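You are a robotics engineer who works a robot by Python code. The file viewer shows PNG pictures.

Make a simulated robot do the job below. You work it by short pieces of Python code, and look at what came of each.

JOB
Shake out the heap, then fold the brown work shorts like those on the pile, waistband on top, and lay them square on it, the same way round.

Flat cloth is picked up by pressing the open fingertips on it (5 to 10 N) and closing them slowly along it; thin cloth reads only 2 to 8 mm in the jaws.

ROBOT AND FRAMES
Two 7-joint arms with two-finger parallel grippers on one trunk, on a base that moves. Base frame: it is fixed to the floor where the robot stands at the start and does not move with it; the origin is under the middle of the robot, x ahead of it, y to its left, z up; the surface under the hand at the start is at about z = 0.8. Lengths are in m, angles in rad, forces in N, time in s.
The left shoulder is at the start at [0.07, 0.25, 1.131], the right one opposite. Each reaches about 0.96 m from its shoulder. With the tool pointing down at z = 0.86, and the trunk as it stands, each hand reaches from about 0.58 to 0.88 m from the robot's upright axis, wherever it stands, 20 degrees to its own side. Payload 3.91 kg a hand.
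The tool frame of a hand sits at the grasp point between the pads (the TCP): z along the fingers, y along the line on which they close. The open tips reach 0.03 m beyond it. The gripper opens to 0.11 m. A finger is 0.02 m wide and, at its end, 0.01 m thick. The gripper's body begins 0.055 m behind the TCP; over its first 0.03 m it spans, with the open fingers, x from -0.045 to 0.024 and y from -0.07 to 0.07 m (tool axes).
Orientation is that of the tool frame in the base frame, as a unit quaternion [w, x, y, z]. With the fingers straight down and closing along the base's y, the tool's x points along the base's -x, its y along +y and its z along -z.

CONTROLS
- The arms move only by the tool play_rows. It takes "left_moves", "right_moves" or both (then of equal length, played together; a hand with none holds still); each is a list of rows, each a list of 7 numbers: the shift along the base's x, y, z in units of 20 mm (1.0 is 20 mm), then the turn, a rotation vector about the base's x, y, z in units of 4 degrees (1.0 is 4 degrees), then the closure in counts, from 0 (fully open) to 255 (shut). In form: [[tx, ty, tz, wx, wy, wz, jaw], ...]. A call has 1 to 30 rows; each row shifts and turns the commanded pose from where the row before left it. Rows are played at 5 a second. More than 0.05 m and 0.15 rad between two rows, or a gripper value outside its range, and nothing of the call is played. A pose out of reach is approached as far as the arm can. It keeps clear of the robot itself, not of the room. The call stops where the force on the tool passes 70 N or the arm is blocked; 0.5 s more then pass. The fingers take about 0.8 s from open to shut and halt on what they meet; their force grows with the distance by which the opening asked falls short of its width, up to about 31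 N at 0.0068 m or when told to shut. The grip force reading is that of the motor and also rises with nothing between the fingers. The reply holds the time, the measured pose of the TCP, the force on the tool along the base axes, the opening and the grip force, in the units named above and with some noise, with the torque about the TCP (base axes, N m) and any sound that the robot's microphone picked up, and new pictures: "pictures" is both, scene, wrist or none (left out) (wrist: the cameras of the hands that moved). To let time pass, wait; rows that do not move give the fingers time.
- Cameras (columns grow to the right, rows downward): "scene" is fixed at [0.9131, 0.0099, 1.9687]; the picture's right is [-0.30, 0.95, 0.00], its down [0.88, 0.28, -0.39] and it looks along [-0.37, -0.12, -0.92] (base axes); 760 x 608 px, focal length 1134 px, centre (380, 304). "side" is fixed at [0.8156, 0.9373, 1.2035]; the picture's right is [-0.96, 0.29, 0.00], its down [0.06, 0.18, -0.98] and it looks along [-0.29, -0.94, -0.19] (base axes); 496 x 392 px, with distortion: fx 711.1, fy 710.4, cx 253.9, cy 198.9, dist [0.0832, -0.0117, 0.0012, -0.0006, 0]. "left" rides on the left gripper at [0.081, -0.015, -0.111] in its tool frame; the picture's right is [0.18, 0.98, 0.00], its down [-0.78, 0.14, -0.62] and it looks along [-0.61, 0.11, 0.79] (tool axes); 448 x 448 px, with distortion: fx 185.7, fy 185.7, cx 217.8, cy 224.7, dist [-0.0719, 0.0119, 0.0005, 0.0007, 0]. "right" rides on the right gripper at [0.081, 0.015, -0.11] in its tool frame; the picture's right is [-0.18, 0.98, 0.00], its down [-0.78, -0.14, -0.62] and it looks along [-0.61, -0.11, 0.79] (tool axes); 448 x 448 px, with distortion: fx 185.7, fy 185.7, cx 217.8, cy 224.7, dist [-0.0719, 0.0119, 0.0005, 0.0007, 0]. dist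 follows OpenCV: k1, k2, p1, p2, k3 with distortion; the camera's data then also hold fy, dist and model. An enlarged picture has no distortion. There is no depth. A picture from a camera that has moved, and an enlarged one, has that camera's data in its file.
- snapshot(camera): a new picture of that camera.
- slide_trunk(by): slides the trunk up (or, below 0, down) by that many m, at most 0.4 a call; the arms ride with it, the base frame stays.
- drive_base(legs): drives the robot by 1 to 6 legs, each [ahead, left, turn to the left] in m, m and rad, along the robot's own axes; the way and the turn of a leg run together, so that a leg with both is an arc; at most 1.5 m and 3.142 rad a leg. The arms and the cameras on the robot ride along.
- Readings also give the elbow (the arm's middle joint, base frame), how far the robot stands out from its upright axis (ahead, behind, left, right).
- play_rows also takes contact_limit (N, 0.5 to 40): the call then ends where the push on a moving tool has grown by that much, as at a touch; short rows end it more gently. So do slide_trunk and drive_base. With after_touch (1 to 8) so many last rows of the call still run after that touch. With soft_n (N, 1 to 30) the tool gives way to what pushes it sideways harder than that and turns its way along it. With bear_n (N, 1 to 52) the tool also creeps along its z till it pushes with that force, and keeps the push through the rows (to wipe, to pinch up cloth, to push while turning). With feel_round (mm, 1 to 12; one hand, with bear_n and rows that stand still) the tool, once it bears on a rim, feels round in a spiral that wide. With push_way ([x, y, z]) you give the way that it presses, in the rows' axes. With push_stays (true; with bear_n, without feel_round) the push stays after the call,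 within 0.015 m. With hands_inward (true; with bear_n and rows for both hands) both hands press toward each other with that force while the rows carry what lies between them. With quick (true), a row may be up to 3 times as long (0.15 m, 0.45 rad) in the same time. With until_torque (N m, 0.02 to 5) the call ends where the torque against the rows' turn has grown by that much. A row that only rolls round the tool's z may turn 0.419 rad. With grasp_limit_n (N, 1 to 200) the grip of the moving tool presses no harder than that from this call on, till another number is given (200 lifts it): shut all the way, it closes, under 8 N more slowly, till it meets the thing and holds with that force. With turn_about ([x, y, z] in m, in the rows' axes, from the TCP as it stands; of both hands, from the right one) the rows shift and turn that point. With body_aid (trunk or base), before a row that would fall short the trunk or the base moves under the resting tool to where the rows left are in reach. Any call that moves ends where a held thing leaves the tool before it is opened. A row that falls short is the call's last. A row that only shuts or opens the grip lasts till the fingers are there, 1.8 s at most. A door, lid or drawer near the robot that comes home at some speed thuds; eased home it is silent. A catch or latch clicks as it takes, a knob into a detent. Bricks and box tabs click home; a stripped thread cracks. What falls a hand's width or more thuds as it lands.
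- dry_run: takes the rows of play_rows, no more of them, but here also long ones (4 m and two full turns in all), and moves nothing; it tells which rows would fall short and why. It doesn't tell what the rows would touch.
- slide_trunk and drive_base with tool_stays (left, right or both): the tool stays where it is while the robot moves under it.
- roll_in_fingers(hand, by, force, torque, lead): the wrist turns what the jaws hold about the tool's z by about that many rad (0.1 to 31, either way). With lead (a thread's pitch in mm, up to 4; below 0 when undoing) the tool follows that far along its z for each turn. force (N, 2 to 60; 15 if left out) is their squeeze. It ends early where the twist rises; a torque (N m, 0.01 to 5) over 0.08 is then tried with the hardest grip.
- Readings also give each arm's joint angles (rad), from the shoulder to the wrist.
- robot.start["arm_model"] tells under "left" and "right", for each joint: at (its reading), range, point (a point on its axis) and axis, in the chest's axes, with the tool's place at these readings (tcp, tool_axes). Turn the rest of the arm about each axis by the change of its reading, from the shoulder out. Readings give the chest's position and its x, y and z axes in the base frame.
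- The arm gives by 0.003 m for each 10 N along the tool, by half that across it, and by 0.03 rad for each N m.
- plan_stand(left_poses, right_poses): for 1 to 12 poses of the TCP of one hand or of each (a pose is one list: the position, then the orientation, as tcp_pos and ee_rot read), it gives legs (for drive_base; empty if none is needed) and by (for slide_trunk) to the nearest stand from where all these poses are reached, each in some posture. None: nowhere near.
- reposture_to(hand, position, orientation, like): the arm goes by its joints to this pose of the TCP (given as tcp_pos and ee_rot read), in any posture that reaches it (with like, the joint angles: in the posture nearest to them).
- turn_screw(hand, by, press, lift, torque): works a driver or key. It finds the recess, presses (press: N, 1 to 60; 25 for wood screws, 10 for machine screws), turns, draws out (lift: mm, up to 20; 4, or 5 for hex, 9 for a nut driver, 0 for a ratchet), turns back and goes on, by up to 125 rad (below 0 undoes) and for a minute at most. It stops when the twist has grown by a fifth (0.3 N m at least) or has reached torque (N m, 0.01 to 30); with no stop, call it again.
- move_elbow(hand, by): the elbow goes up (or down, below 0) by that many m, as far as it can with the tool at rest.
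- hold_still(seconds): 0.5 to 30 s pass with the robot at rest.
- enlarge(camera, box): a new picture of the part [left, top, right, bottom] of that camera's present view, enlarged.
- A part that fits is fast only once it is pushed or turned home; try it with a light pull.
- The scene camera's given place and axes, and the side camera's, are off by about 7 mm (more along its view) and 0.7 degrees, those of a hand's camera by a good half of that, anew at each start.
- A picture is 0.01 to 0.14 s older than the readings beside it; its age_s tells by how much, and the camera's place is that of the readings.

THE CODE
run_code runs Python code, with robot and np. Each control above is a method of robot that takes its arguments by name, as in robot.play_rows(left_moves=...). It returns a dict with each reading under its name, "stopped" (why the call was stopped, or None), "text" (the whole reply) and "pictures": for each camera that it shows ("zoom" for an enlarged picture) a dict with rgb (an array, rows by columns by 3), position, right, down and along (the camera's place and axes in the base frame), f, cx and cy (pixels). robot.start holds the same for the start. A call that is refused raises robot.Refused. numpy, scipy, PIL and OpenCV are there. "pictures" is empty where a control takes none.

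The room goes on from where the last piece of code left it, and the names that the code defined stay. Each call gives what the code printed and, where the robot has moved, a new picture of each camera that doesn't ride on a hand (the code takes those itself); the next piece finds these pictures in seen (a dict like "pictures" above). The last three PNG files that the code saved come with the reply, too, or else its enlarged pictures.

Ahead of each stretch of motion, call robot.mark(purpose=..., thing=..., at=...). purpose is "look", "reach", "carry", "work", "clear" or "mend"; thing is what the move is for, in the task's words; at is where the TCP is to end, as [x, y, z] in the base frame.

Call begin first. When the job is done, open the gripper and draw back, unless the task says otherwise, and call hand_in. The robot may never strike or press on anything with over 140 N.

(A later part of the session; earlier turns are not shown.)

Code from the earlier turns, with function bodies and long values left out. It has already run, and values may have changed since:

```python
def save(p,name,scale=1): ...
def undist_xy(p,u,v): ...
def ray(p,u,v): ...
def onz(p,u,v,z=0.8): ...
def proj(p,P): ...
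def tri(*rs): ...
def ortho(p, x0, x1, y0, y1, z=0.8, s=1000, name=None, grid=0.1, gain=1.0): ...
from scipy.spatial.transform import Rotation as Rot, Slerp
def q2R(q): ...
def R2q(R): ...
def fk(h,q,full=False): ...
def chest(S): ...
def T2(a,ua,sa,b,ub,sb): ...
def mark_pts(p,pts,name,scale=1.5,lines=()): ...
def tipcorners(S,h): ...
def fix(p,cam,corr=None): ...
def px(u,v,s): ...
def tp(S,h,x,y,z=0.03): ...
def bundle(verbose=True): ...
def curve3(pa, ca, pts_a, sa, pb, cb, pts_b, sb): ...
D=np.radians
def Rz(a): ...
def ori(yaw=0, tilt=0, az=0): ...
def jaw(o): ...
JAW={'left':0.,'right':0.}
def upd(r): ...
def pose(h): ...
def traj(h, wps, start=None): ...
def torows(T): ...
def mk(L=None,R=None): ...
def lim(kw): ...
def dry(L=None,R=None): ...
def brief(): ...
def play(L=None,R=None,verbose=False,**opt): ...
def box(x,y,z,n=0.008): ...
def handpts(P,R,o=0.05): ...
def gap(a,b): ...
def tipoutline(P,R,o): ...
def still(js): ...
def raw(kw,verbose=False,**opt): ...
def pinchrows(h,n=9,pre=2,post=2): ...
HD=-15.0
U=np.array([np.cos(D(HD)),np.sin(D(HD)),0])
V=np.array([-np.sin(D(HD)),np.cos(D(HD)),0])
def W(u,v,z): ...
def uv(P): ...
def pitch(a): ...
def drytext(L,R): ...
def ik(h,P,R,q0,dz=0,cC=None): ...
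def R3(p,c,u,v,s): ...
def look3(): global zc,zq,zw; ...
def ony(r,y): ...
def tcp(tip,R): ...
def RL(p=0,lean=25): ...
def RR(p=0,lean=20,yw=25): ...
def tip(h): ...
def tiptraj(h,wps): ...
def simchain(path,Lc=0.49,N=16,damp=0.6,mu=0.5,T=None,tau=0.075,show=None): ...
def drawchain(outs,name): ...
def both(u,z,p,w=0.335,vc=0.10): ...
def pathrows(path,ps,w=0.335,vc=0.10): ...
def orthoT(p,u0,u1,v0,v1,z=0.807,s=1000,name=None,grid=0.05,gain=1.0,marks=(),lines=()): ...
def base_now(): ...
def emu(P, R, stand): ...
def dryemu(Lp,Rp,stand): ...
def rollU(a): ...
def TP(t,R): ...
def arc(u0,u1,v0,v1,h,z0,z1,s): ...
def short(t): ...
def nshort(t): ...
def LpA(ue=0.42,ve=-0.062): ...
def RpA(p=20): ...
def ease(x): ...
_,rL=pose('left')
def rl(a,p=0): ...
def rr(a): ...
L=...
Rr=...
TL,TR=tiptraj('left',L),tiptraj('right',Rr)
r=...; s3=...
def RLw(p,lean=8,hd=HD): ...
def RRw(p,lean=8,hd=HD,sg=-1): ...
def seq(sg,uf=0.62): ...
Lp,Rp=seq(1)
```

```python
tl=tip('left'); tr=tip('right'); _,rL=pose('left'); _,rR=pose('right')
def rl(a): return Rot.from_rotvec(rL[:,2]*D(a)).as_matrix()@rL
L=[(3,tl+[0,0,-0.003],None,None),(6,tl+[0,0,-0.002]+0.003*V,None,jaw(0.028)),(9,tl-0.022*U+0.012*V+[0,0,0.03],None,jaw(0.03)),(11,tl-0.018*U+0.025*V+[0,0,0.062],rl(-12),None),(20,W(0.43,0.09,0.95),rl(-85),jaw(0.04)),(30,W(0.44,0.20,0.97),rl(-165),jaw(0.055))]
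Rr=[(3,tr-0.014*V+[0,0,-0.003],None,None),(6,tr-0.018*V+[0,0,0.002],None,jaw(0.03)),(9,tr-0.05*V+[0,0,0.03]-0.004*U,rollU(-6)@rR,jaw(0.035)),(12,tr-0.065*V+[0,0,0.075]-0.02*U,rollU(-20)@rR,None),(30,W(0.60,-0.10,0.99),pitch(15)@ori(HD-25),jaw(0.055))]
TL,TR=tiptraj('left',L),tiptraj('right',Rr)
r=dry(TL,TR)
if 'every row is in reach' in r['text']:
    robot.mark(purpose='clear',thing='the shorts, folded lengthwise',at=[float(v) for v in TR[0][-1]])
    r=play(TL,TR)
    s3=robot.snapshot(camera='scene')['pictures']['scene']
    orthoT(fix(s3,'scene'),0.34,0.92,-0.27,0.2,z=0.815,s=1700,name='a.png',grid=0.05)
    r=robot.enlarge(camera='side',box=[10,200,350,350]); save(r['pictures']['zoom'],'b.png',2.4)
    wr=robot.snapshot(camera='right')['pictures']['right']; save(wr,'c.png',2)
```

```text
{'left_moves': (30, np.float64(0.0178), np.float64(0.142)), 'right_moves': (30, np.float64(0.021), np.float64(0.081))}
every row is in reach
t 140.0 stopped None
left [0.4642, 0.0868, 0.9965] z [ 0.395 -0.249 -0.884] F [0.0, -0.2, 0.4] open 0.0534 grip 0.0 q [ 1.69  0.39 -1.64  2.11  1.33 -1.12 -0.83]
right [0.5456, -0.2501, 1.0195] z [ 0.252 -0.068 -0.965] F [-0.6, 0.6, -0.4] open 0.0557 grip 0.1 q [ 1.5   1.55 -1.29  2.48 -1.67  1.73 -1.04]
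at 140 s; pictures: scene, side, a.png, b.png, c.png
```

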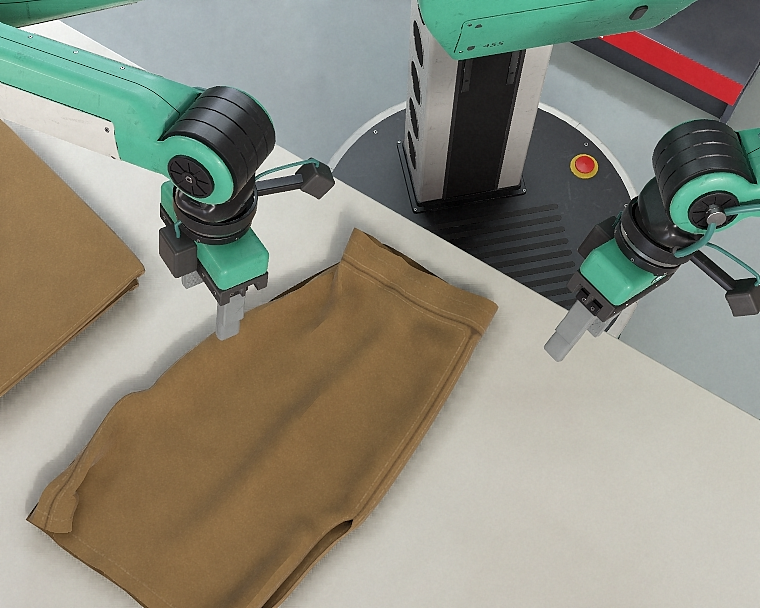

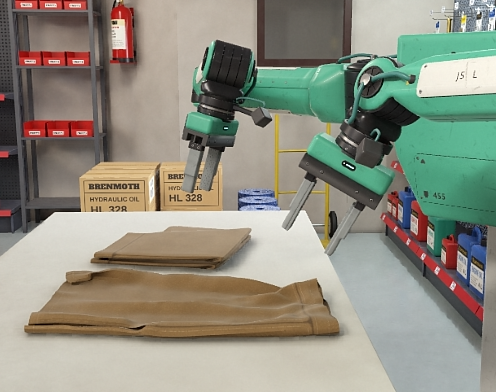

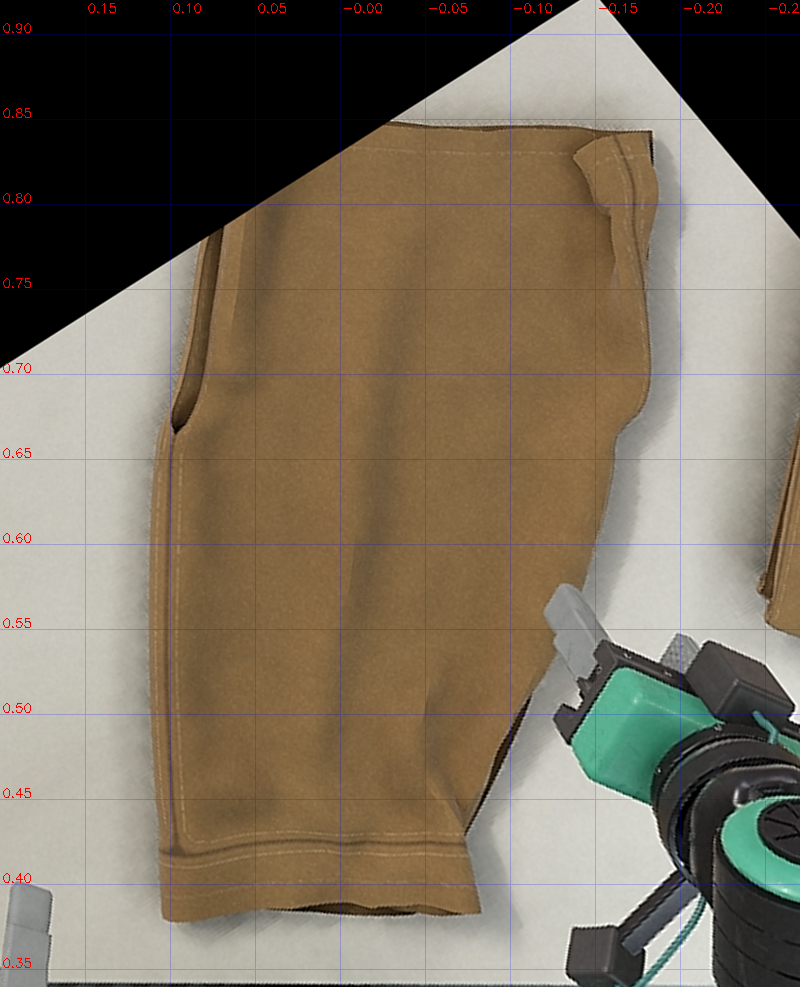

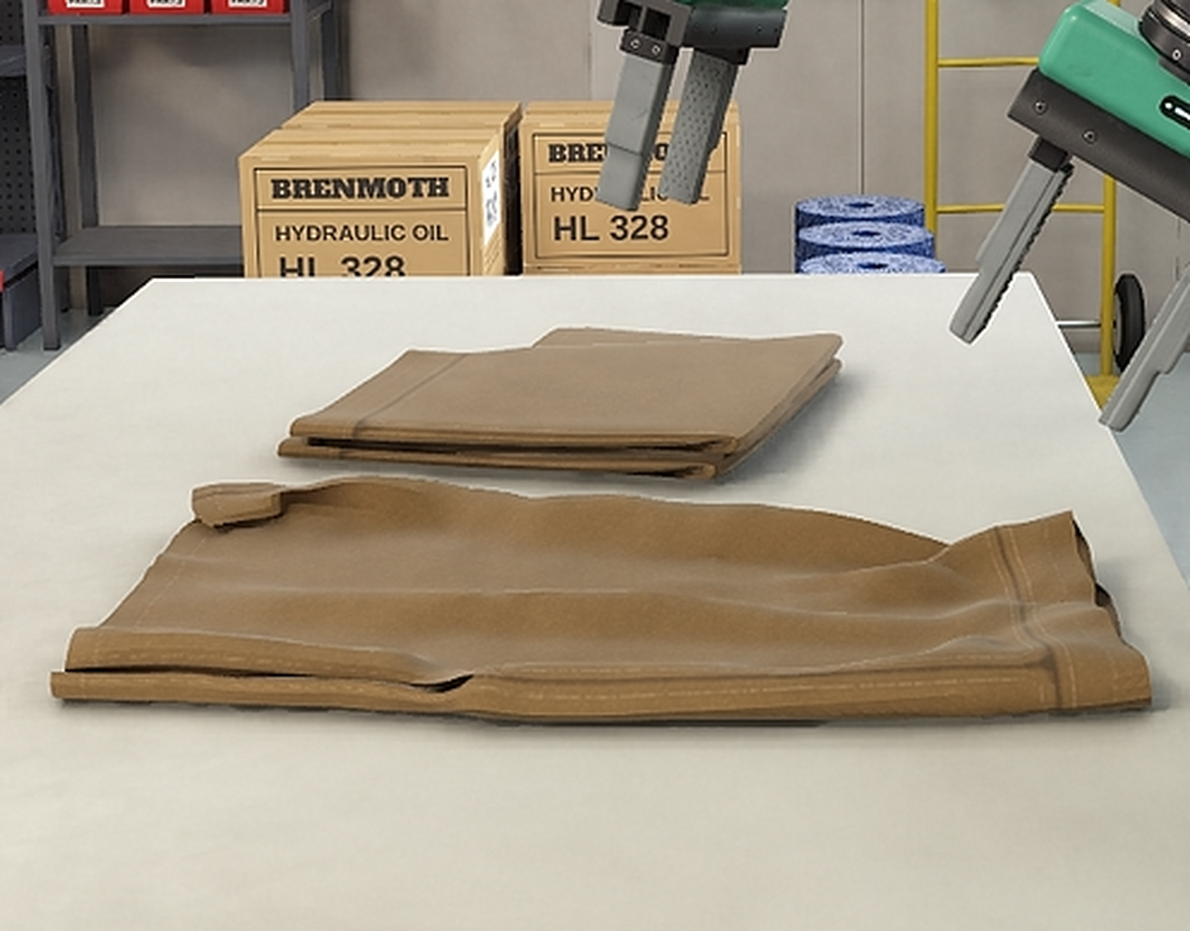

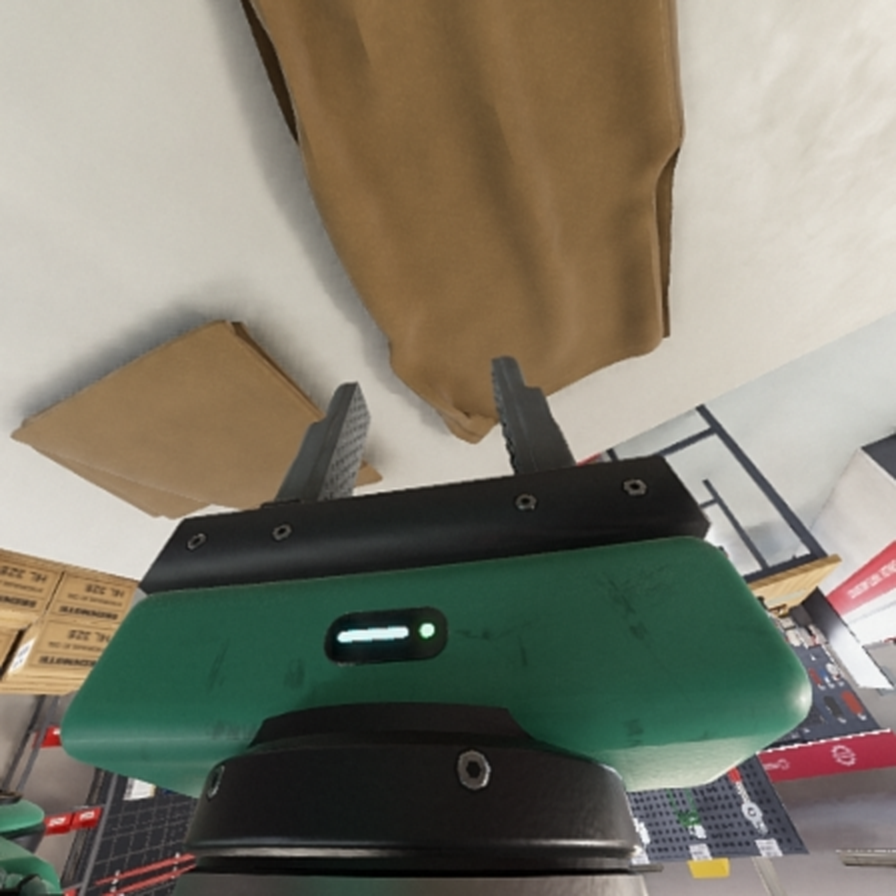

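```python
r=robot.enlarge(camera='scene',box=[10,430,140,550]); save(r['pictures']['zoom'],'a.png',1.4)
r=robot.enlarge(camera='side',box=[50,250,130,310]); save(r['pictures']['zoom'],'b.png',2.2)
r=robot.enlarge(camera='right',box=[195,165,270,240]); save(r['pictures']['zoom'],'c.png',2)
```

```text
at 140 s; pictures: a.png, b.png, c.png
```

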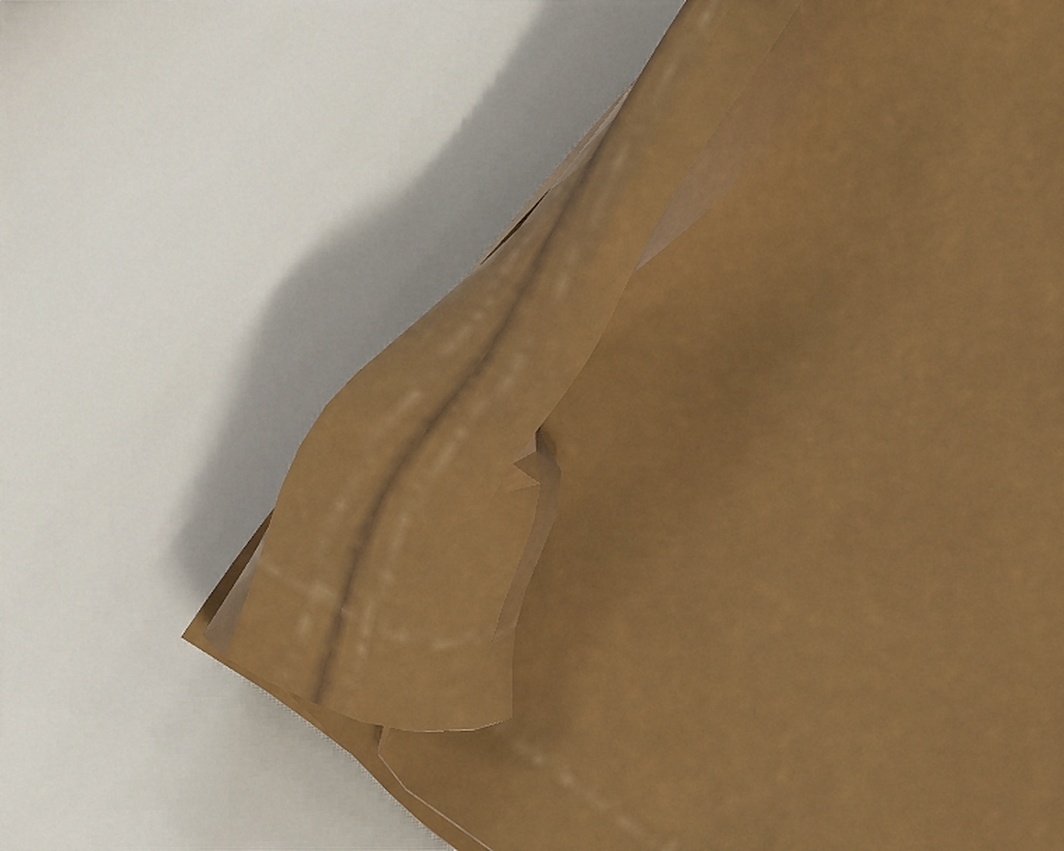

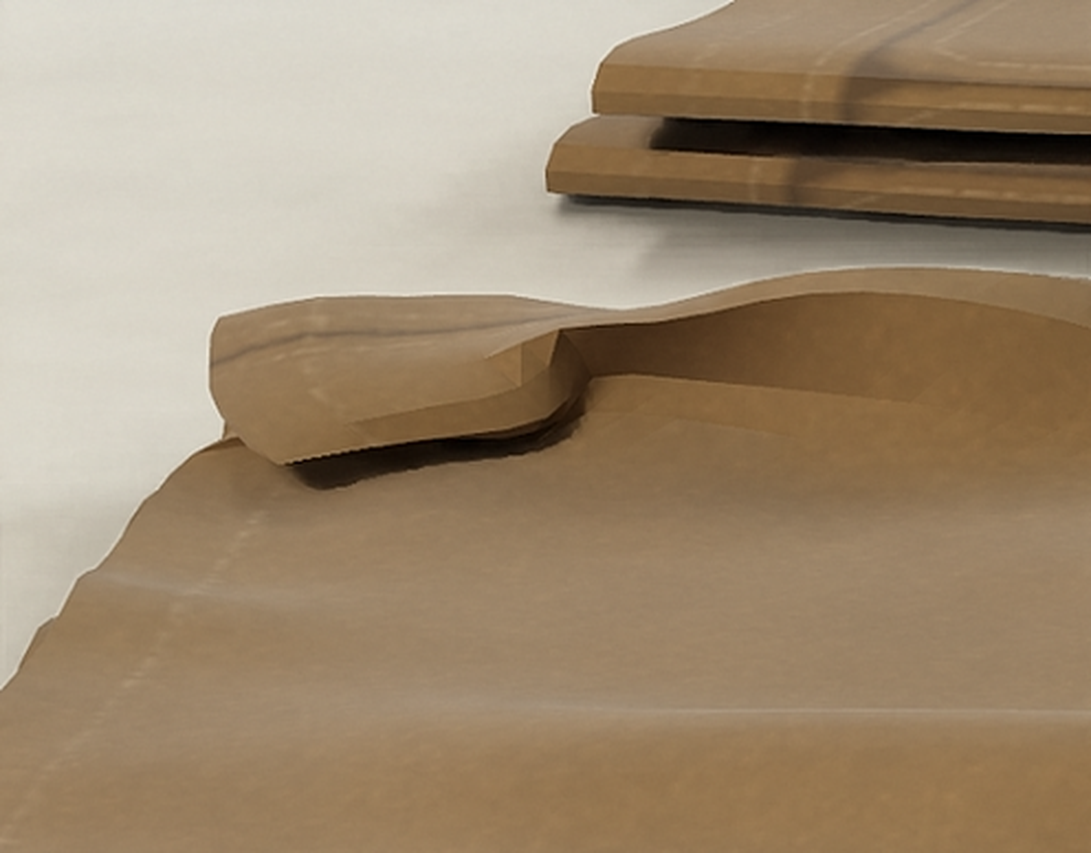

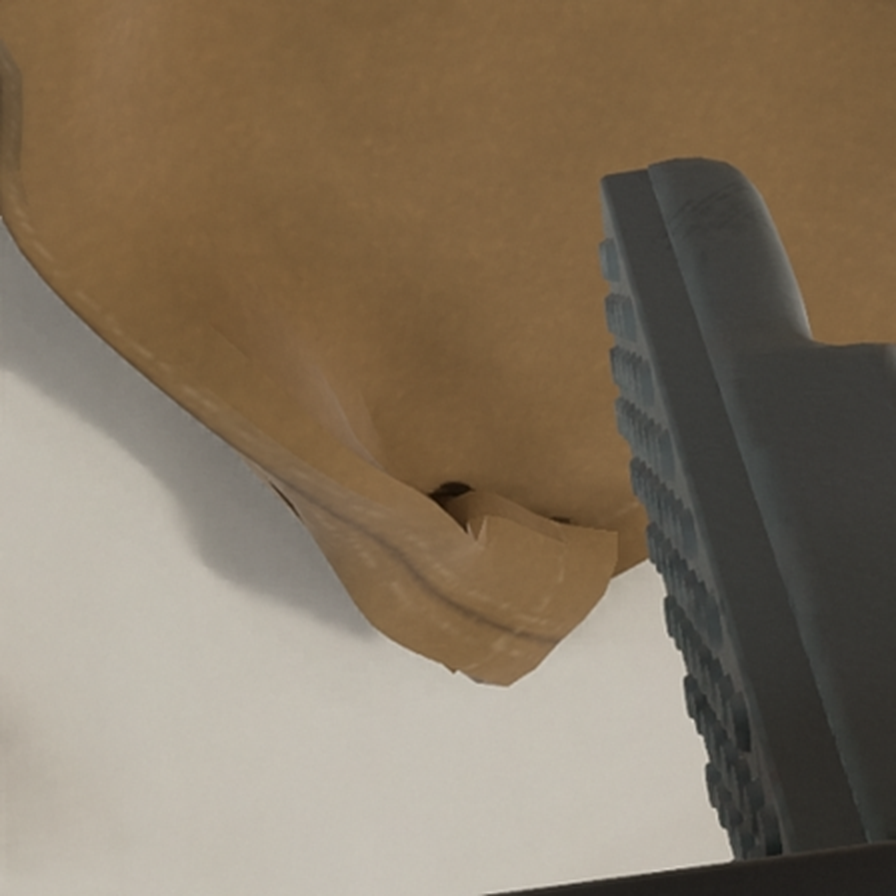

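```python
def seq(sg,uf=0.62,pile=True):
    Lp=[];Rp=[]
    Lp.append(TP(W(0.5,0.12,1.0),RLw(12,10))); Rp.append(TP(W(0.52,-0.12,1.0),pitch(12)@ori(HD+sg*40)))
    for u,z,p in((0.41,0.90,12),(0.395,0.805,12),(0.45,0.9,12),(uf,1.05,10),(uf+0.12,0.93,8),(uf+0.23,0.83,5),(uf+0.1,0.92,8),(uf+0.03,0.805,10)):
        Lp.append(TP(W(u,0.085,z),RLw(p,10))); Rp.append(TP(W(u,-0.055,z),RRw(p,15,sg=sg)))
    if pile:
      for (a,b,z,p) in(((uf+0.05,0.0),(uf+0.05,-0.19),1.13,20),((0.76,-0.33),(0.72,-0.52),1.12,30),((0.66,-0.305),(0.62,-0.495),0.95,30),((0.58,-0.29),(0.54,-0.48),0.85,35)):
        Lp.append(TP(W(*a,z),RLw(p,10,-26))); Rp.append(TP(W(*b,z),RRw(p,15,-26,sg)))
    return Lp,Rp
for sg in(-1,1):
  for stand in[(u,v,h,dz) for u,v,h in((0.0,0.0,-15),(0.0,-0.1,-15),(-0.02,-0.15,-10),(0.03,-0.05,-15),(0.0,-0.067,0)) for dz in(0,0.12)]:
    print(sg,stand,nshort(dryemu(*seq(sg),stand)))
```

```text
-1 (0.0, 0.0, -15, 0) L:7,11,12(the arm is stretched 0.008) R:7(the arm is stretched 0.008)
-1 (0.0, 0.0, -15, 0.12) L:7,11,12(joint 4 at its end (1  0.034) R:7(joint 4 at its end (1  0.033)
-1 (0.0, -0.1, -15, 0) R:7(the arm is stretched 0.036)
-1 (0.0, -0.1, -15, 0.12) L:7(joint 4 at its end (1  0.023) R:7,8(the arm is stretched 0.06)
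-1 (-0.02, -0.15, -10, 0) L:7(the arm is stretched 0.043) R:7,8(the arm is stretched 0.051)
-1 (-0.02, -0.15, -10, 0.12) L:7,8(the arm is stretched 0.066) R:7,8(the arm is stretched 0.074)
-1 (0.03, -0.05, -15, 0) OK
-1 (0.03, -0.05, -15, 0.12) R:7(the arm is stretched 0.015)
-1 (0.0, -0.067, 0, 0) L:7,8,11,12,13(the arm is stretched 0.078)
-1 (0.0, -0.067, 0, 0.12) L:7,8,11,12,13(the arm is stretched 0.095)
1 (0.0, 0.0, -15, 0) L:7,11,12,13(the arm is stretched 0.008) R:5,6,7,8,9,10,11,12,13(joint 7 at its end (1  0.203)
1 (0.0, 0.0, -15, 0.12) L:7,11,12,13(joint 4 at its end (1  0.034) R:5,6,7,8,9,10,11,12,13(joint 3, 7 at its end  0.137)
1 (0.0, -0.1, -15, 0) L:12,13(the arm would meet the 0.028) R:5,6,7,8,9,10,11,12,13(joint 7 at its end (1  0.176)
1 (0.0, -0.1, -15, 0.12) L:7,12(joint 4 at its end (1  0.023) R:5,6,7,8,9,10,11,12,13(joint 7 at its end (1  0.126)
1 (-0.02, -0.15, -10, 0) L:7,12,13(the arm is stretched 0.043) R:5,6,7,8,9,10,11,12,13(joint 7 at its end (1  0.166)
1 (-0.02, -0.15, -10, 0.12) L:7,8,12(the arm is stretched 0.066) R:5,6,7,8,9,10,11,12,13(joint 7 at its end (1  0.124)
1 (0.03, -0.05, -15, 0) L:12,13(the arm would meet the 0.061) R:5,6,7,8,9,10,11,12,13(joint 7 at its end (1  0.148)
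1 (0.03, -0.05, -15, 0.12) L:12,13(the arm would meet the 0.089) R:5,6,7,8,9,10,11,12,13(joint 7 at its end (1  0.106)
1 (0.0, -0.067, 0, 0) L:7,8,11,12,13(the arm is stretched 0.078) R:5,6,7,8,9,10,11,12,13(joint 7 at its end (1  0.142)
1 (0.0, -0.067, 0, 0.12) L:7,8,11,12,13(the arm is stretched 0.095) R:5,6,7,8,9,10,11,12,13(joint 3, 7 at its end  0.083)
at 140 s; pictures: scene, side
```

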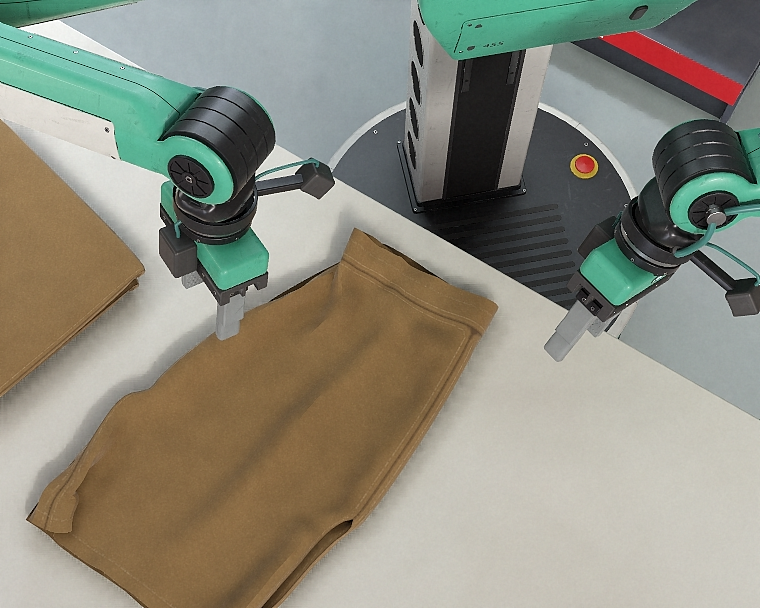

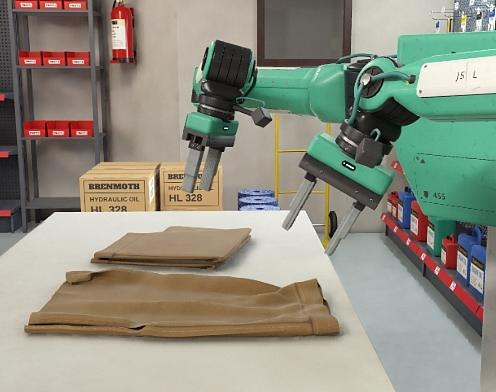

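```python
def seq2(uf=0.585,pe=-15):
    Lp=[];Rp=[]
    Lp.append(TP(W(0.5,0.12,1.0),RLw(12,10))); Rp.append(TP(W(0.52,-0.12,1.0),pitch(12)@ori(HD-40)))
    for u,z,p in((0.41,0.90,12),(0.39,0.805,12),(0.45,0.9,12),(uf,1.05,5),(uf+0.12,0.93,-5),(uf+0.225,0.83,pe),(uf+0.1,0.92,8),(uf+0.03,0.805,10)):
        Lp.append(TP(W(u,0.085,z),RLw(p,5))); Rp.append(TP(W(u,-0.055,z),RRw(p,12,sg=-1)))
    for (a,b,z,p) in(((uf+0.05,0.0),(uf+0.05,-0.19),1.13,20),((0.78,-0.33),(0.74,-0.52),1.12,30),((0.66,-0.305),(0.62,-0.495),0.95,30),((0.58,-0.28),(0.54,-0.47),0.85,35)):
        Lp.append(TP(W(*a,z),RLw(p,10,-26))); Rp.append(TP(W(*b,z),RRw(p,12,-26,-1)))
    return Lp,Rp
Lp,Rp=seq2(); print('gap',gap(handpts(*Lp[2],0.055),handpts(*Rp[2],0.055)))
for stand in((0.051,-0.067,-15,0),(0.051,-0.067,-19,0),(0.051,-0.067,-11,0),(0.04,-0.05,-15,0),(0.07,-0.05,-15,0)):
    print(stand,nshort(dryemu(*seq2(),stand)))
r=robot.enlarge(camera='scene',box=[310,200,520,368]); save(r['pictures']['zoom'],'a.png',1.4)
r=robot.enlarge(camera='left',box=[60,130,240,280]); save(r['pictures']['zoom'],'b.png',2)
r=robot.enlarge(camera='side',box=[270,265,360,345]); save(r['pictures']['zoom'],'c.png',2.2)
```

```text
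gap 0.034024277379144686
(0.051, -0.067, -15, 0) L:2,3,4(joint 4 at its end (1  0.041) R:7(joint 4 at its end (1  0.009)
(0.051, -0.067, -19, 0) L:2,3,4(joint 4 at its end (1  0.071) R:7(the arm is stretched 0.027)
(0.051, -0.067, -11, 0) L:7,11(the arm is stretched 0.004)
(0.04, -0.05, -15, 0) L:2,3,11(joint 4 at its end (1  0.008) R:7(the arm is stretched 0.014)
(0.07, -0.05, -15, 0) L:2,3,4(joint 4 at its end (1  0.068)
at 140 s; pictures: scene, side, a.png, b.png, c.png
```

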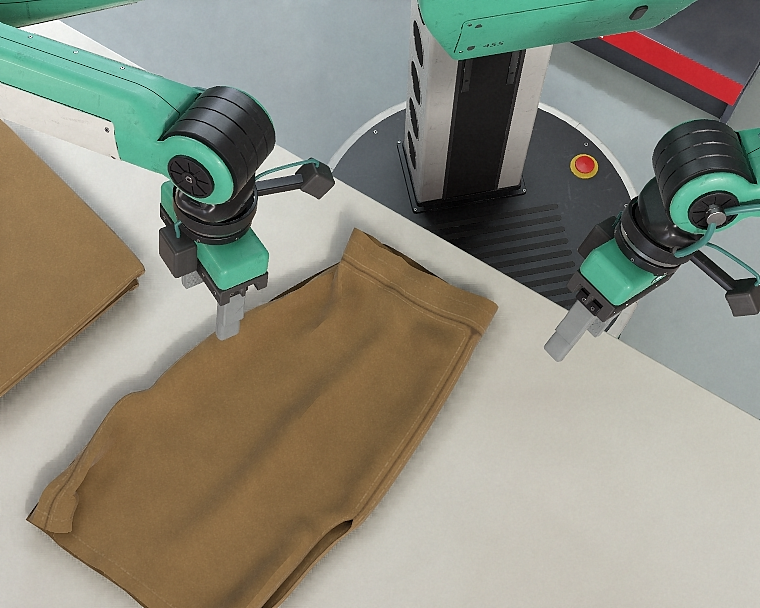

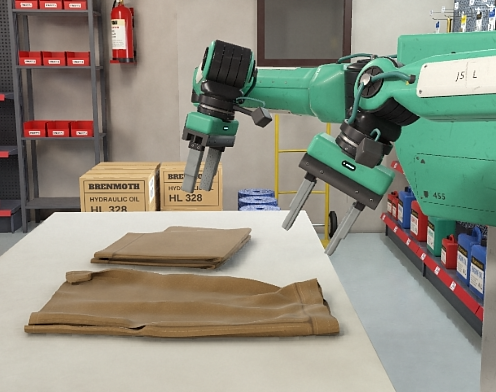

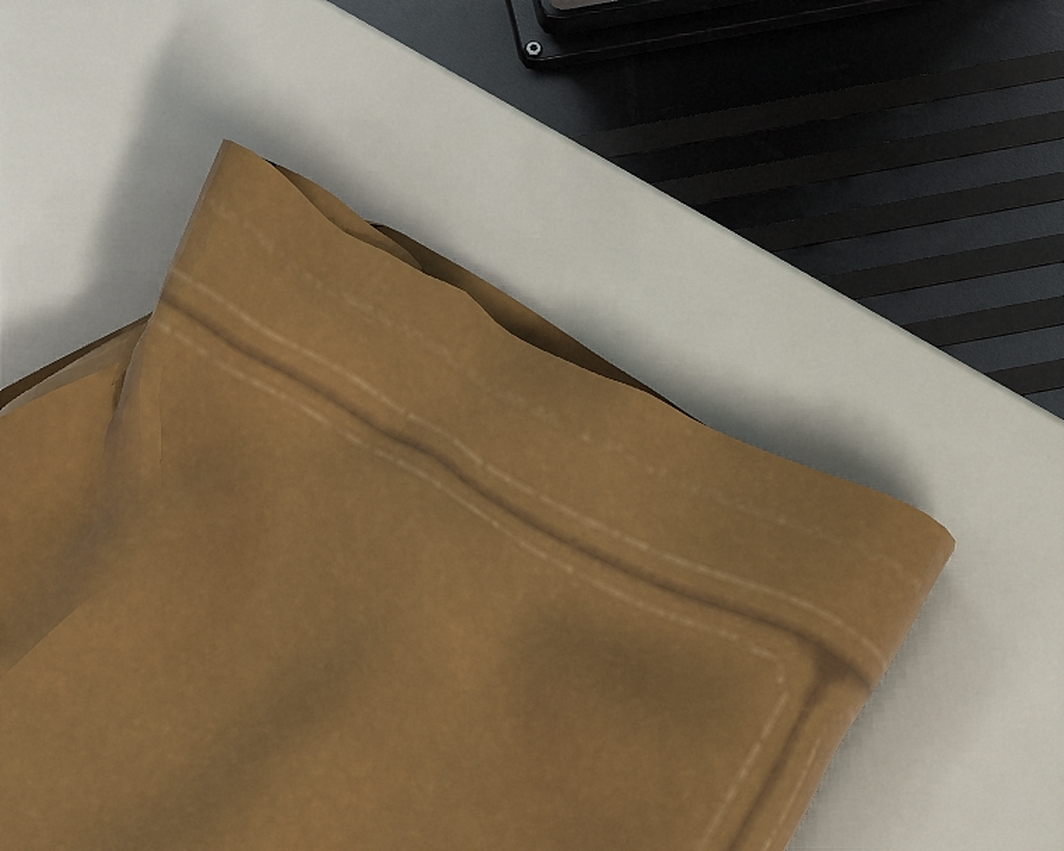

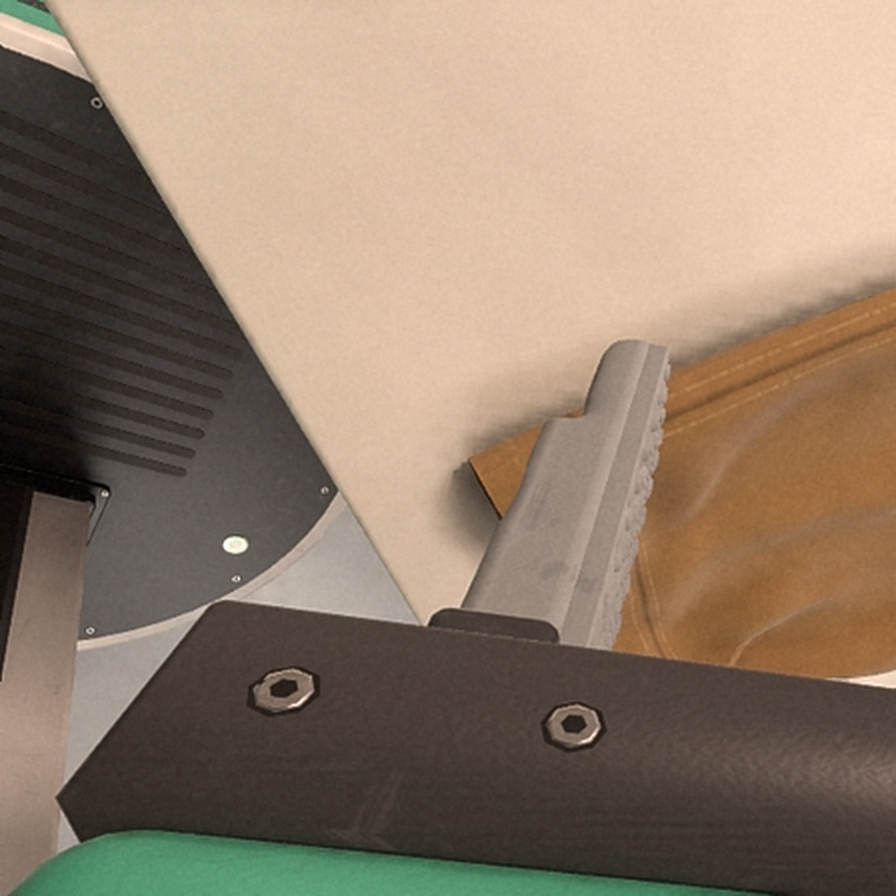

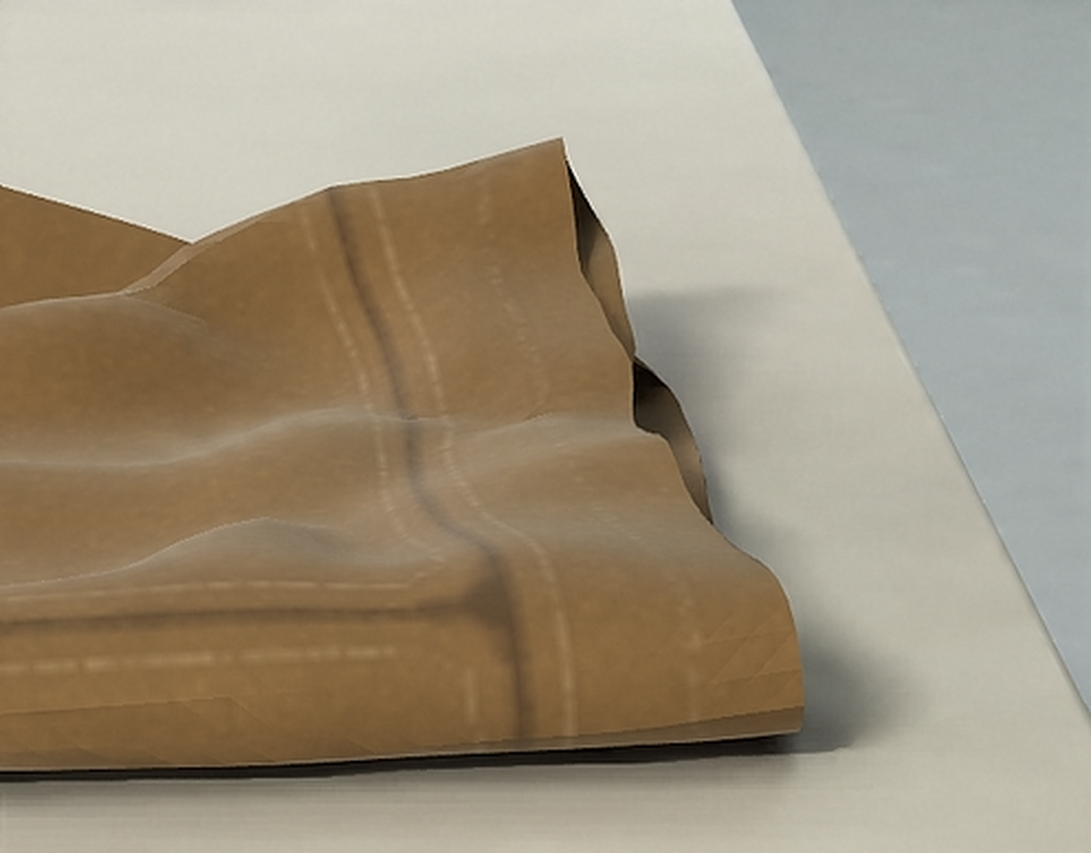

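```python
def drive_to(stand,**kw):
    b0,h0=base_now(); th=D(stand[2]-h0); d=Rz(-h0-np.degrees(th)/2)@(W(stand[0],stand[1],0)-b0)/np.sinc(th/2/np.pi)
    r=upd(robot.drive_base(legs=[[float(d[0]),float(d[1]),float(th)]],**kw)); brief(); print(uv(base_now()[0]),base_now()[1]); return r
stand=(0.035,-0.06,-13,0)
print(nshort(dryemu(*seq2(0.57),stand)))
robot.mark(purpose='reach',thing='waistband of the shorts, both layers',at=[float(v) for v in W(0.40,0.088,0.835)])
r=drive_to(stand)
gL=W(0.402,0.088,0.806); gR=W(0.402,-0.040,0.806); RgL=RLw(9,9); RgR=RRw(9,14)
L=[(13,gL+[0,0,0.085],RgL,jaw(0.068)),(16,gL+[0,0,0.045],None,None)]
Rr=[(13,gR+[0,0,0.085]-0.01*V,RgR,jaw(0.068)),(16,gR+[0,0,0.045]-0.004*V,None,None)]
print(uv(tip('left')),uv(tip('right')))
TL,TR=tiptraj('left',L),tiptraj('right',Rr)
print([float(round(gap(handpts(TL[0][i],TL[1][i],0.068),handpts(TR[0][i],TR[1][i],0.068)),3)) for i in range(0,17)])
r=dry(tiptraj('left',L+[(19,gL,None,None)]),tiptraj('right',Rr+[(19,gR,None,None)]))
```

```text
L:11(joint 2 at its end (1  0.017)
t 142.4 stopped None
left [0.4514, -0.2286, 0.9962] z [ 0.13  -0.448 -0.885] F [0.0, -0.1, 0.3] open 0.0534 grip 0.1 q [ 1.69  0.39 -1.64  2.11  1.33 -1.12 -0.83]
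right [0.2889, -0.5345, 1.0197] z [ 0.143 -0.217 -0.966] F [-0.1, 1.1, -0.5] open 0.0557 grip 0.0 q [ 1.5   1.55 -1.29  2.48 -1.67  1.73 -1.04]
[ 0.034 -0.058  0.   ] -12.891550390443523
[ 0.502 -0.116  0.97 ] [ 0.423 -0.447  0.991]
[0.2, 0.176, 0.155, 0.137, 0.12, 0.104, 0.089, 0.077, 0.067, 0.059, 0.052, 0.048, 0.046, 0.046, 0.043, 0.041, 0.04]
{'left_moves': (19, np.float64(0.0303), np.float64(0.079)), 'right_moves': (19, np.float64(0.0515), np.float64(0.046))}
right hand would fall short: row 2, 3, 4, 5, 6, 7 (row 2: joint 4 at its end (1 is at the shoulder); short by 0.049 m and 0.052 rad; another posture of the arm reaches the last pose; with body_aid the robot looks for a place from which the rows are in reach)
at 142 s; pictures: scene, side
```

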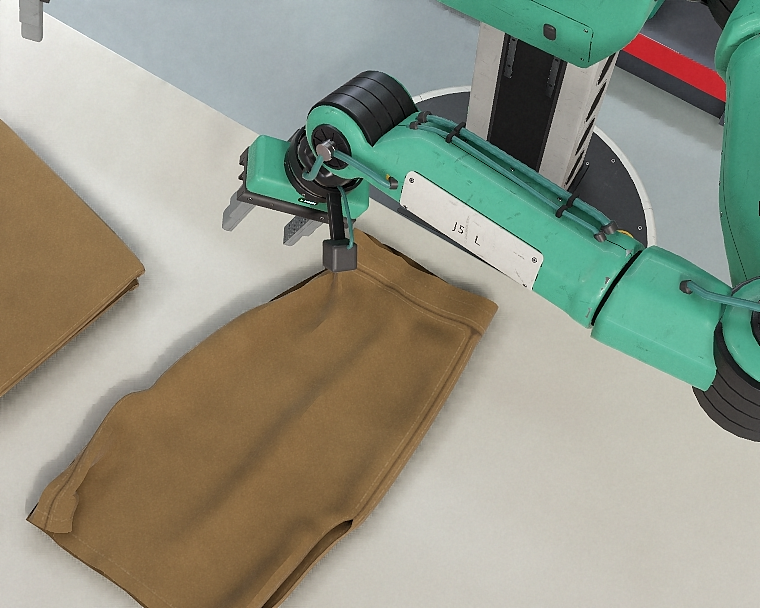

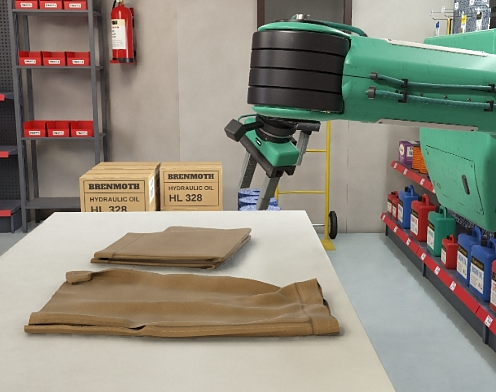

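```python
wp=robot.snapshot(camera='right')['pictures']['right']
orthoT(fix(wp,'right'),0.44,0.88,-0.65,-0.2,z=0.828,s=2000,name='c.png',grid=0.05)
pf=proj(fix(wp,'right'),np.array([W(0.55,-0.25,0.83),W(0.5,-0.52,0.83),W(0.82,-0.3,0.83),W(0.78,-0.5,0.83),W(0.68,-0.58,0.82)])); print(pf)
zP=robot.enlarge(camera='right',box=[int(pf[:,0].min()-15),int(max(0,pf[:,1].min()-15)),int(min(447,pf[:,0].max()+15)),int(pf[:,1].max()+15)])['pictures']['zoom']
L=[(14,gL+[0,0,0.085],RgL,jaw(0.068)),(17,gL+[0,0,0.045],None,None)]
Rr=[(6,W(0.475,-0.27,0.95),pitch(8)@rollU(4)@ori(HD-72),jaw(0.06)),(14,gR+[0,0,0.085]-0.012*V,RgR,jaw(0.068)),(17,gR+[0,0,0.045]-0.004*V,None,None)]
TL,TR=tiptraj('left',L),tiptraj('right',Rr)
r=dry(tiptraj('left',L+[(20,gL,None,None)]),tiptraj('right',Rr+[(20,gR,None,None)]))
if 'every row is in reach' in r['text']:
    r=play(TL,TR)
    for h,g,Rg,nm in(('left',gL,RgL,'a.png'),('right',gR,RgR,'b.png')):
        z=robot.enlarge(camera=h,box=[90,60,350,270])['pictures']['zoom']
        mark_pts(fix(z,h),[],nm,2.2,tipoutline(g-0.03*Rg[:,2],Rg,0.068))
```

```text
[[371.112 -67.518]
 [232.506 170.27 ]
 [457.217  85.319]
 [350.996 180.844]
 [294.399 199.821]]
{'left_moves': (20, np.float64(0.0284), np.float64(0.074)), 'right_moves': (20, np.float64(0.0367), np.float64(0.046))}
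every row is in reach
t 146.9 stopped None
left [0.4076, -0.0133, 0.8806] z [ 0.113 -0.194 -0.975] F [0.1, -0.1, 0.5] open 0.0684 grip 0.0 q [ 1.49  0.83 -1.8   2.48  1.13 -1.29  0.09]
right [0.3697, -0.1524, 0.8801] z [ 0.212  0.191 -0.958] F [-1.1, -0.2, 0.3] open 0.0677 grip 0.1 q [ 1.2   0.47 -1.53  2.35 -2.12  1.52  0.3 ]
at 147 s; pictures: scene, side, c.png, a.png, b.png
```

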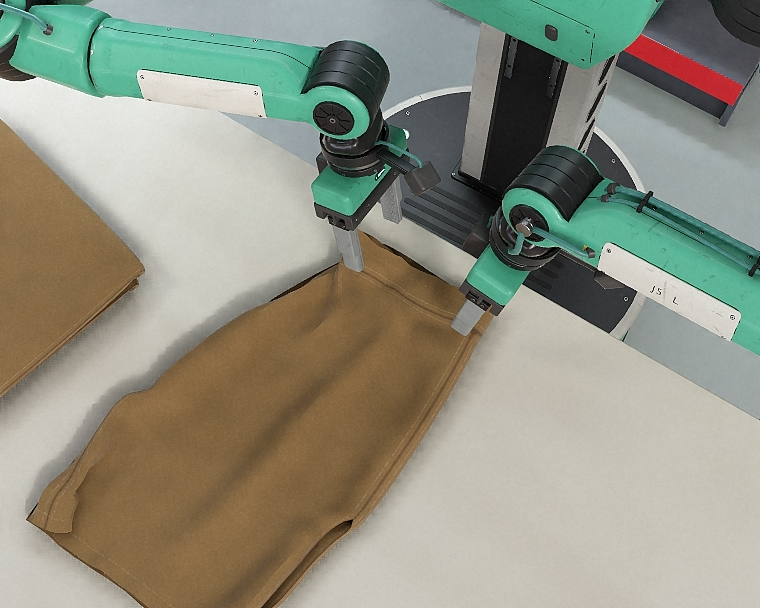

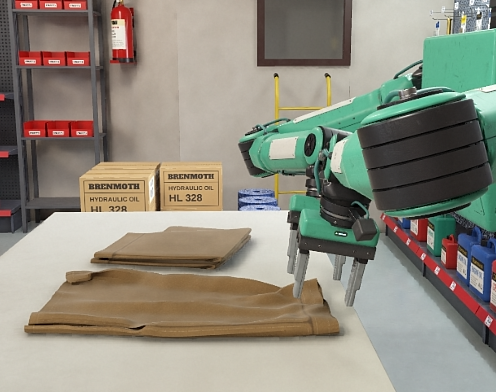

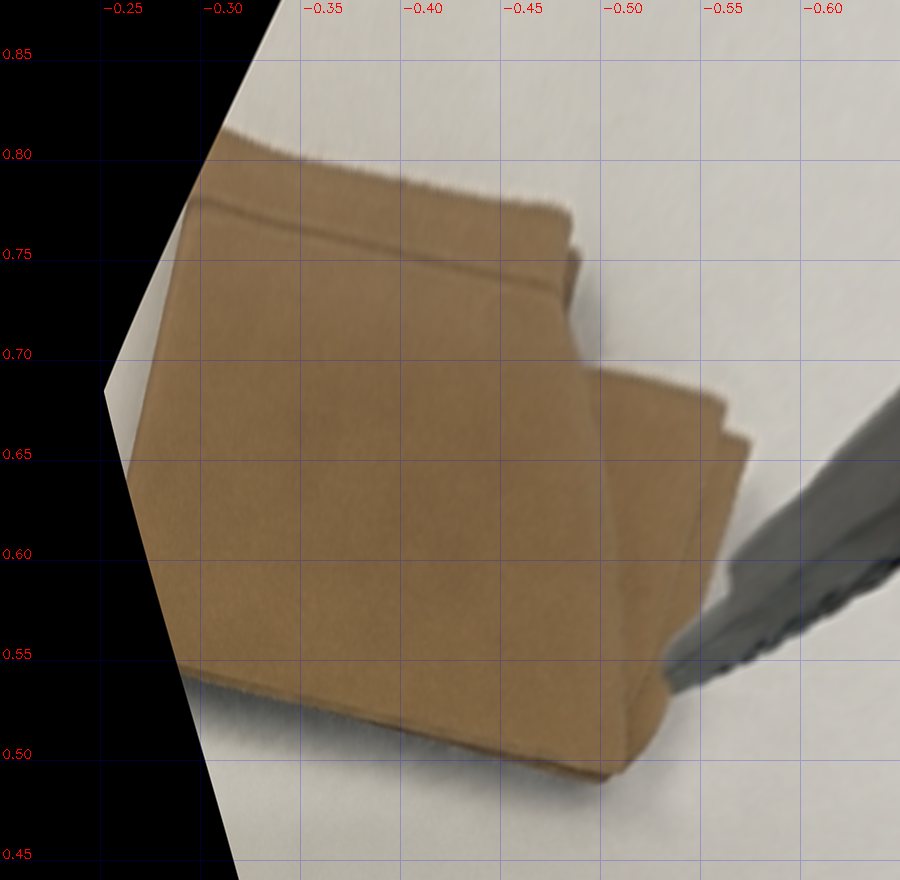

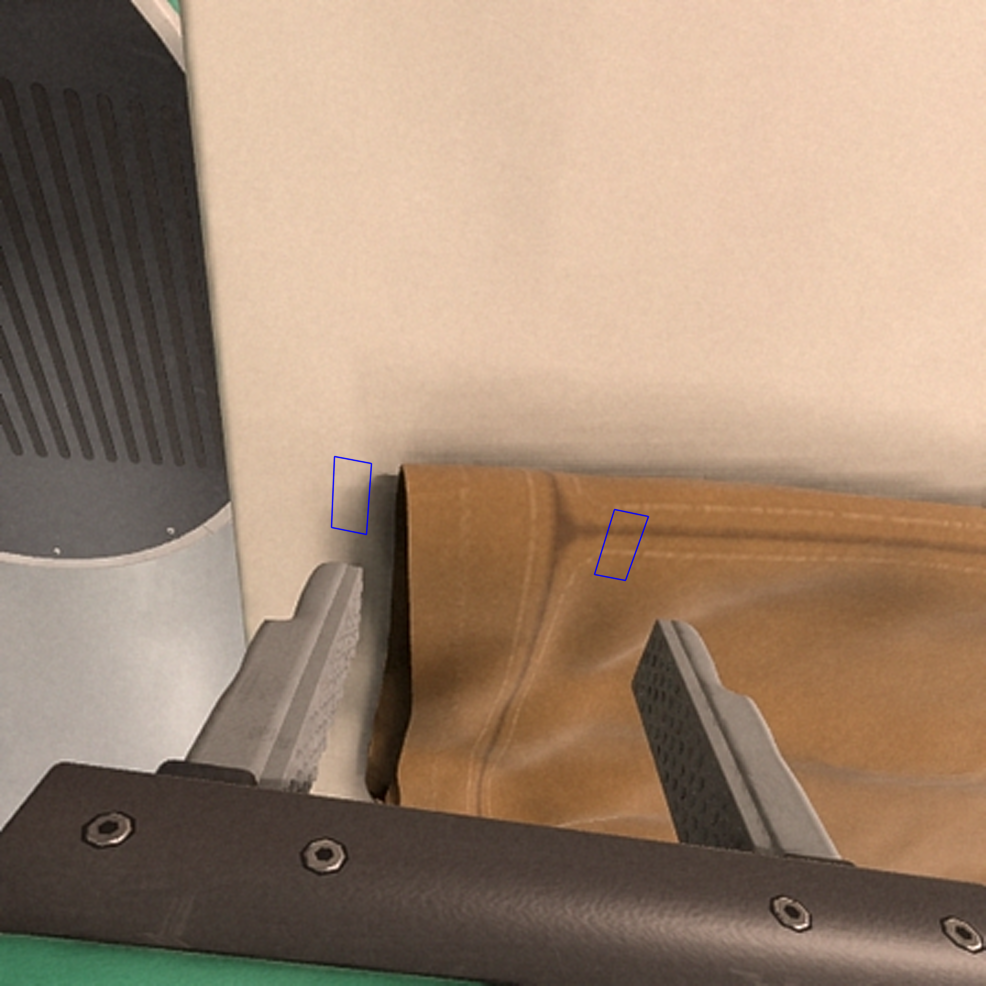

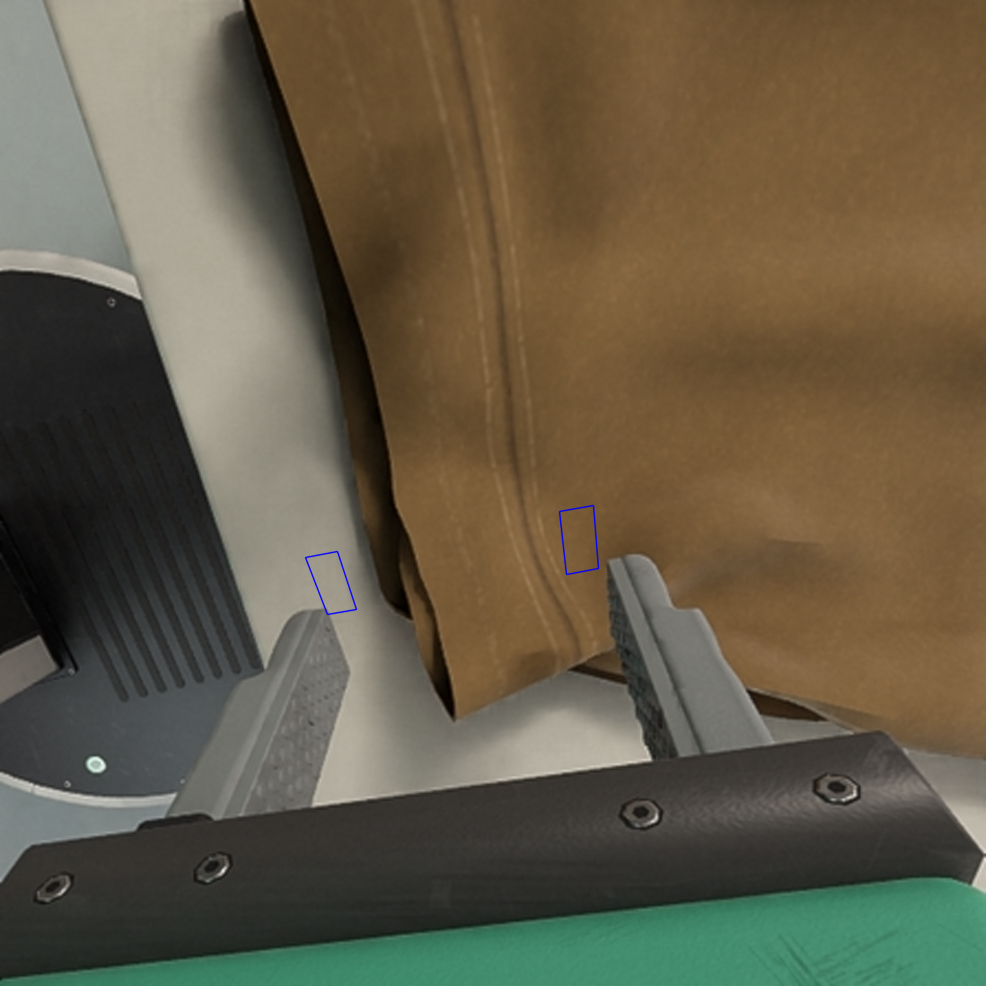

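```python
gL=W(0.405,0.084,0.806); gR=W(0.406,-0.040,0.806)
r=play(tiptraj('left',[(8,gL,RgL,None)]),tiptraj('right',[(8,gR,RgR,None)]),contact_limit=4)
print(uv(tip('left')),uv(tip('right')))
def sweeprows(h,shift,dp,pre=3,n=9,post=3,Uv=None):
    Uv=U if Uv is None else Uv; Vv=np.cross([0,0,1],Uv)
    js=[JAW[h]]*pre+list(np.linspace(JAW[h],255,n+1)[1:])+[255]*post
    m=n-2; k=[0]*pre+[1/m]*m+[0]*(n-m+post)
    return [[float(v) for v in list(Uv*shift*a/0.02)+list(-Vv*dp*a/4)+[round(j)]] for a,j in zip(k,js)]
r=raw(dict(left_moves=sweeprows('left',0.021,5),right_moves=sweeprows('right',0.021,5)),bear_n=6,grasp_limit_n=16)
print(uv(tip('left')),uv(tip('right')))
for h,nm in(('left','a.png'),('right','b.png')):
    save(robot.enlarge(camera=h,box=[130,110,310,260])['pictures']['zoom'],nm,2.2)
r=robot.enlarge(camera='side',box=[260,265,360,350]); save(r['pictures']['zoom'],'c.png',2.2)
```

```text
t 149.4 stopped stopped in row 8 (right hand): the force on the tool changed by as much as was asked; the commanded pose now lies on the row's line, as far along as the tool got
left [0.4098, -0.018, 0.8402] z [ 0.106 -0.189 -0.976] F [-0.1, 0.0, 0.4] open 0.0684 grip 0.2 q [ 1.4   0.8  -1.85  2.42  1.02 -1.26  0.08]
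right [0.3749, -0.1496, 0.8401] z [ 0.21   0.194 -0.958] F [-0.9, -0.2, 0.5] open 0.0677 grip 0.0 q [ 1.14  0.47 -1.59  2.3  -2.22  1.47  0.26]
[0.405 0.084 0.811] [ 0.405 -0.04   0.811]
t 153.9 stopped None
left [0.4318, -0.0262, 0.835] z [ 0.189 -0.214 -0.958] F [0.8, -0.9, 8.5] open 0.0092 grip 13.8 q [ 1.39  0.8  -1.85  2.39  0.92 -1.25  0.08]
right [0.3959, -0.1544, 0.8369] z [ 0.293  0.179 -0.939] F [-1.2, 0.9, 6.4] open 0.012 grip 14.9 q [ 1.15  0.48 -1.61  2.28 -2.31  1.46  0.23]
[0.431 0.082 0.806] [ 0.429 -0.039  0.809]
at 154 s; pictures: scene, side, a.png, b.png, c.png
```

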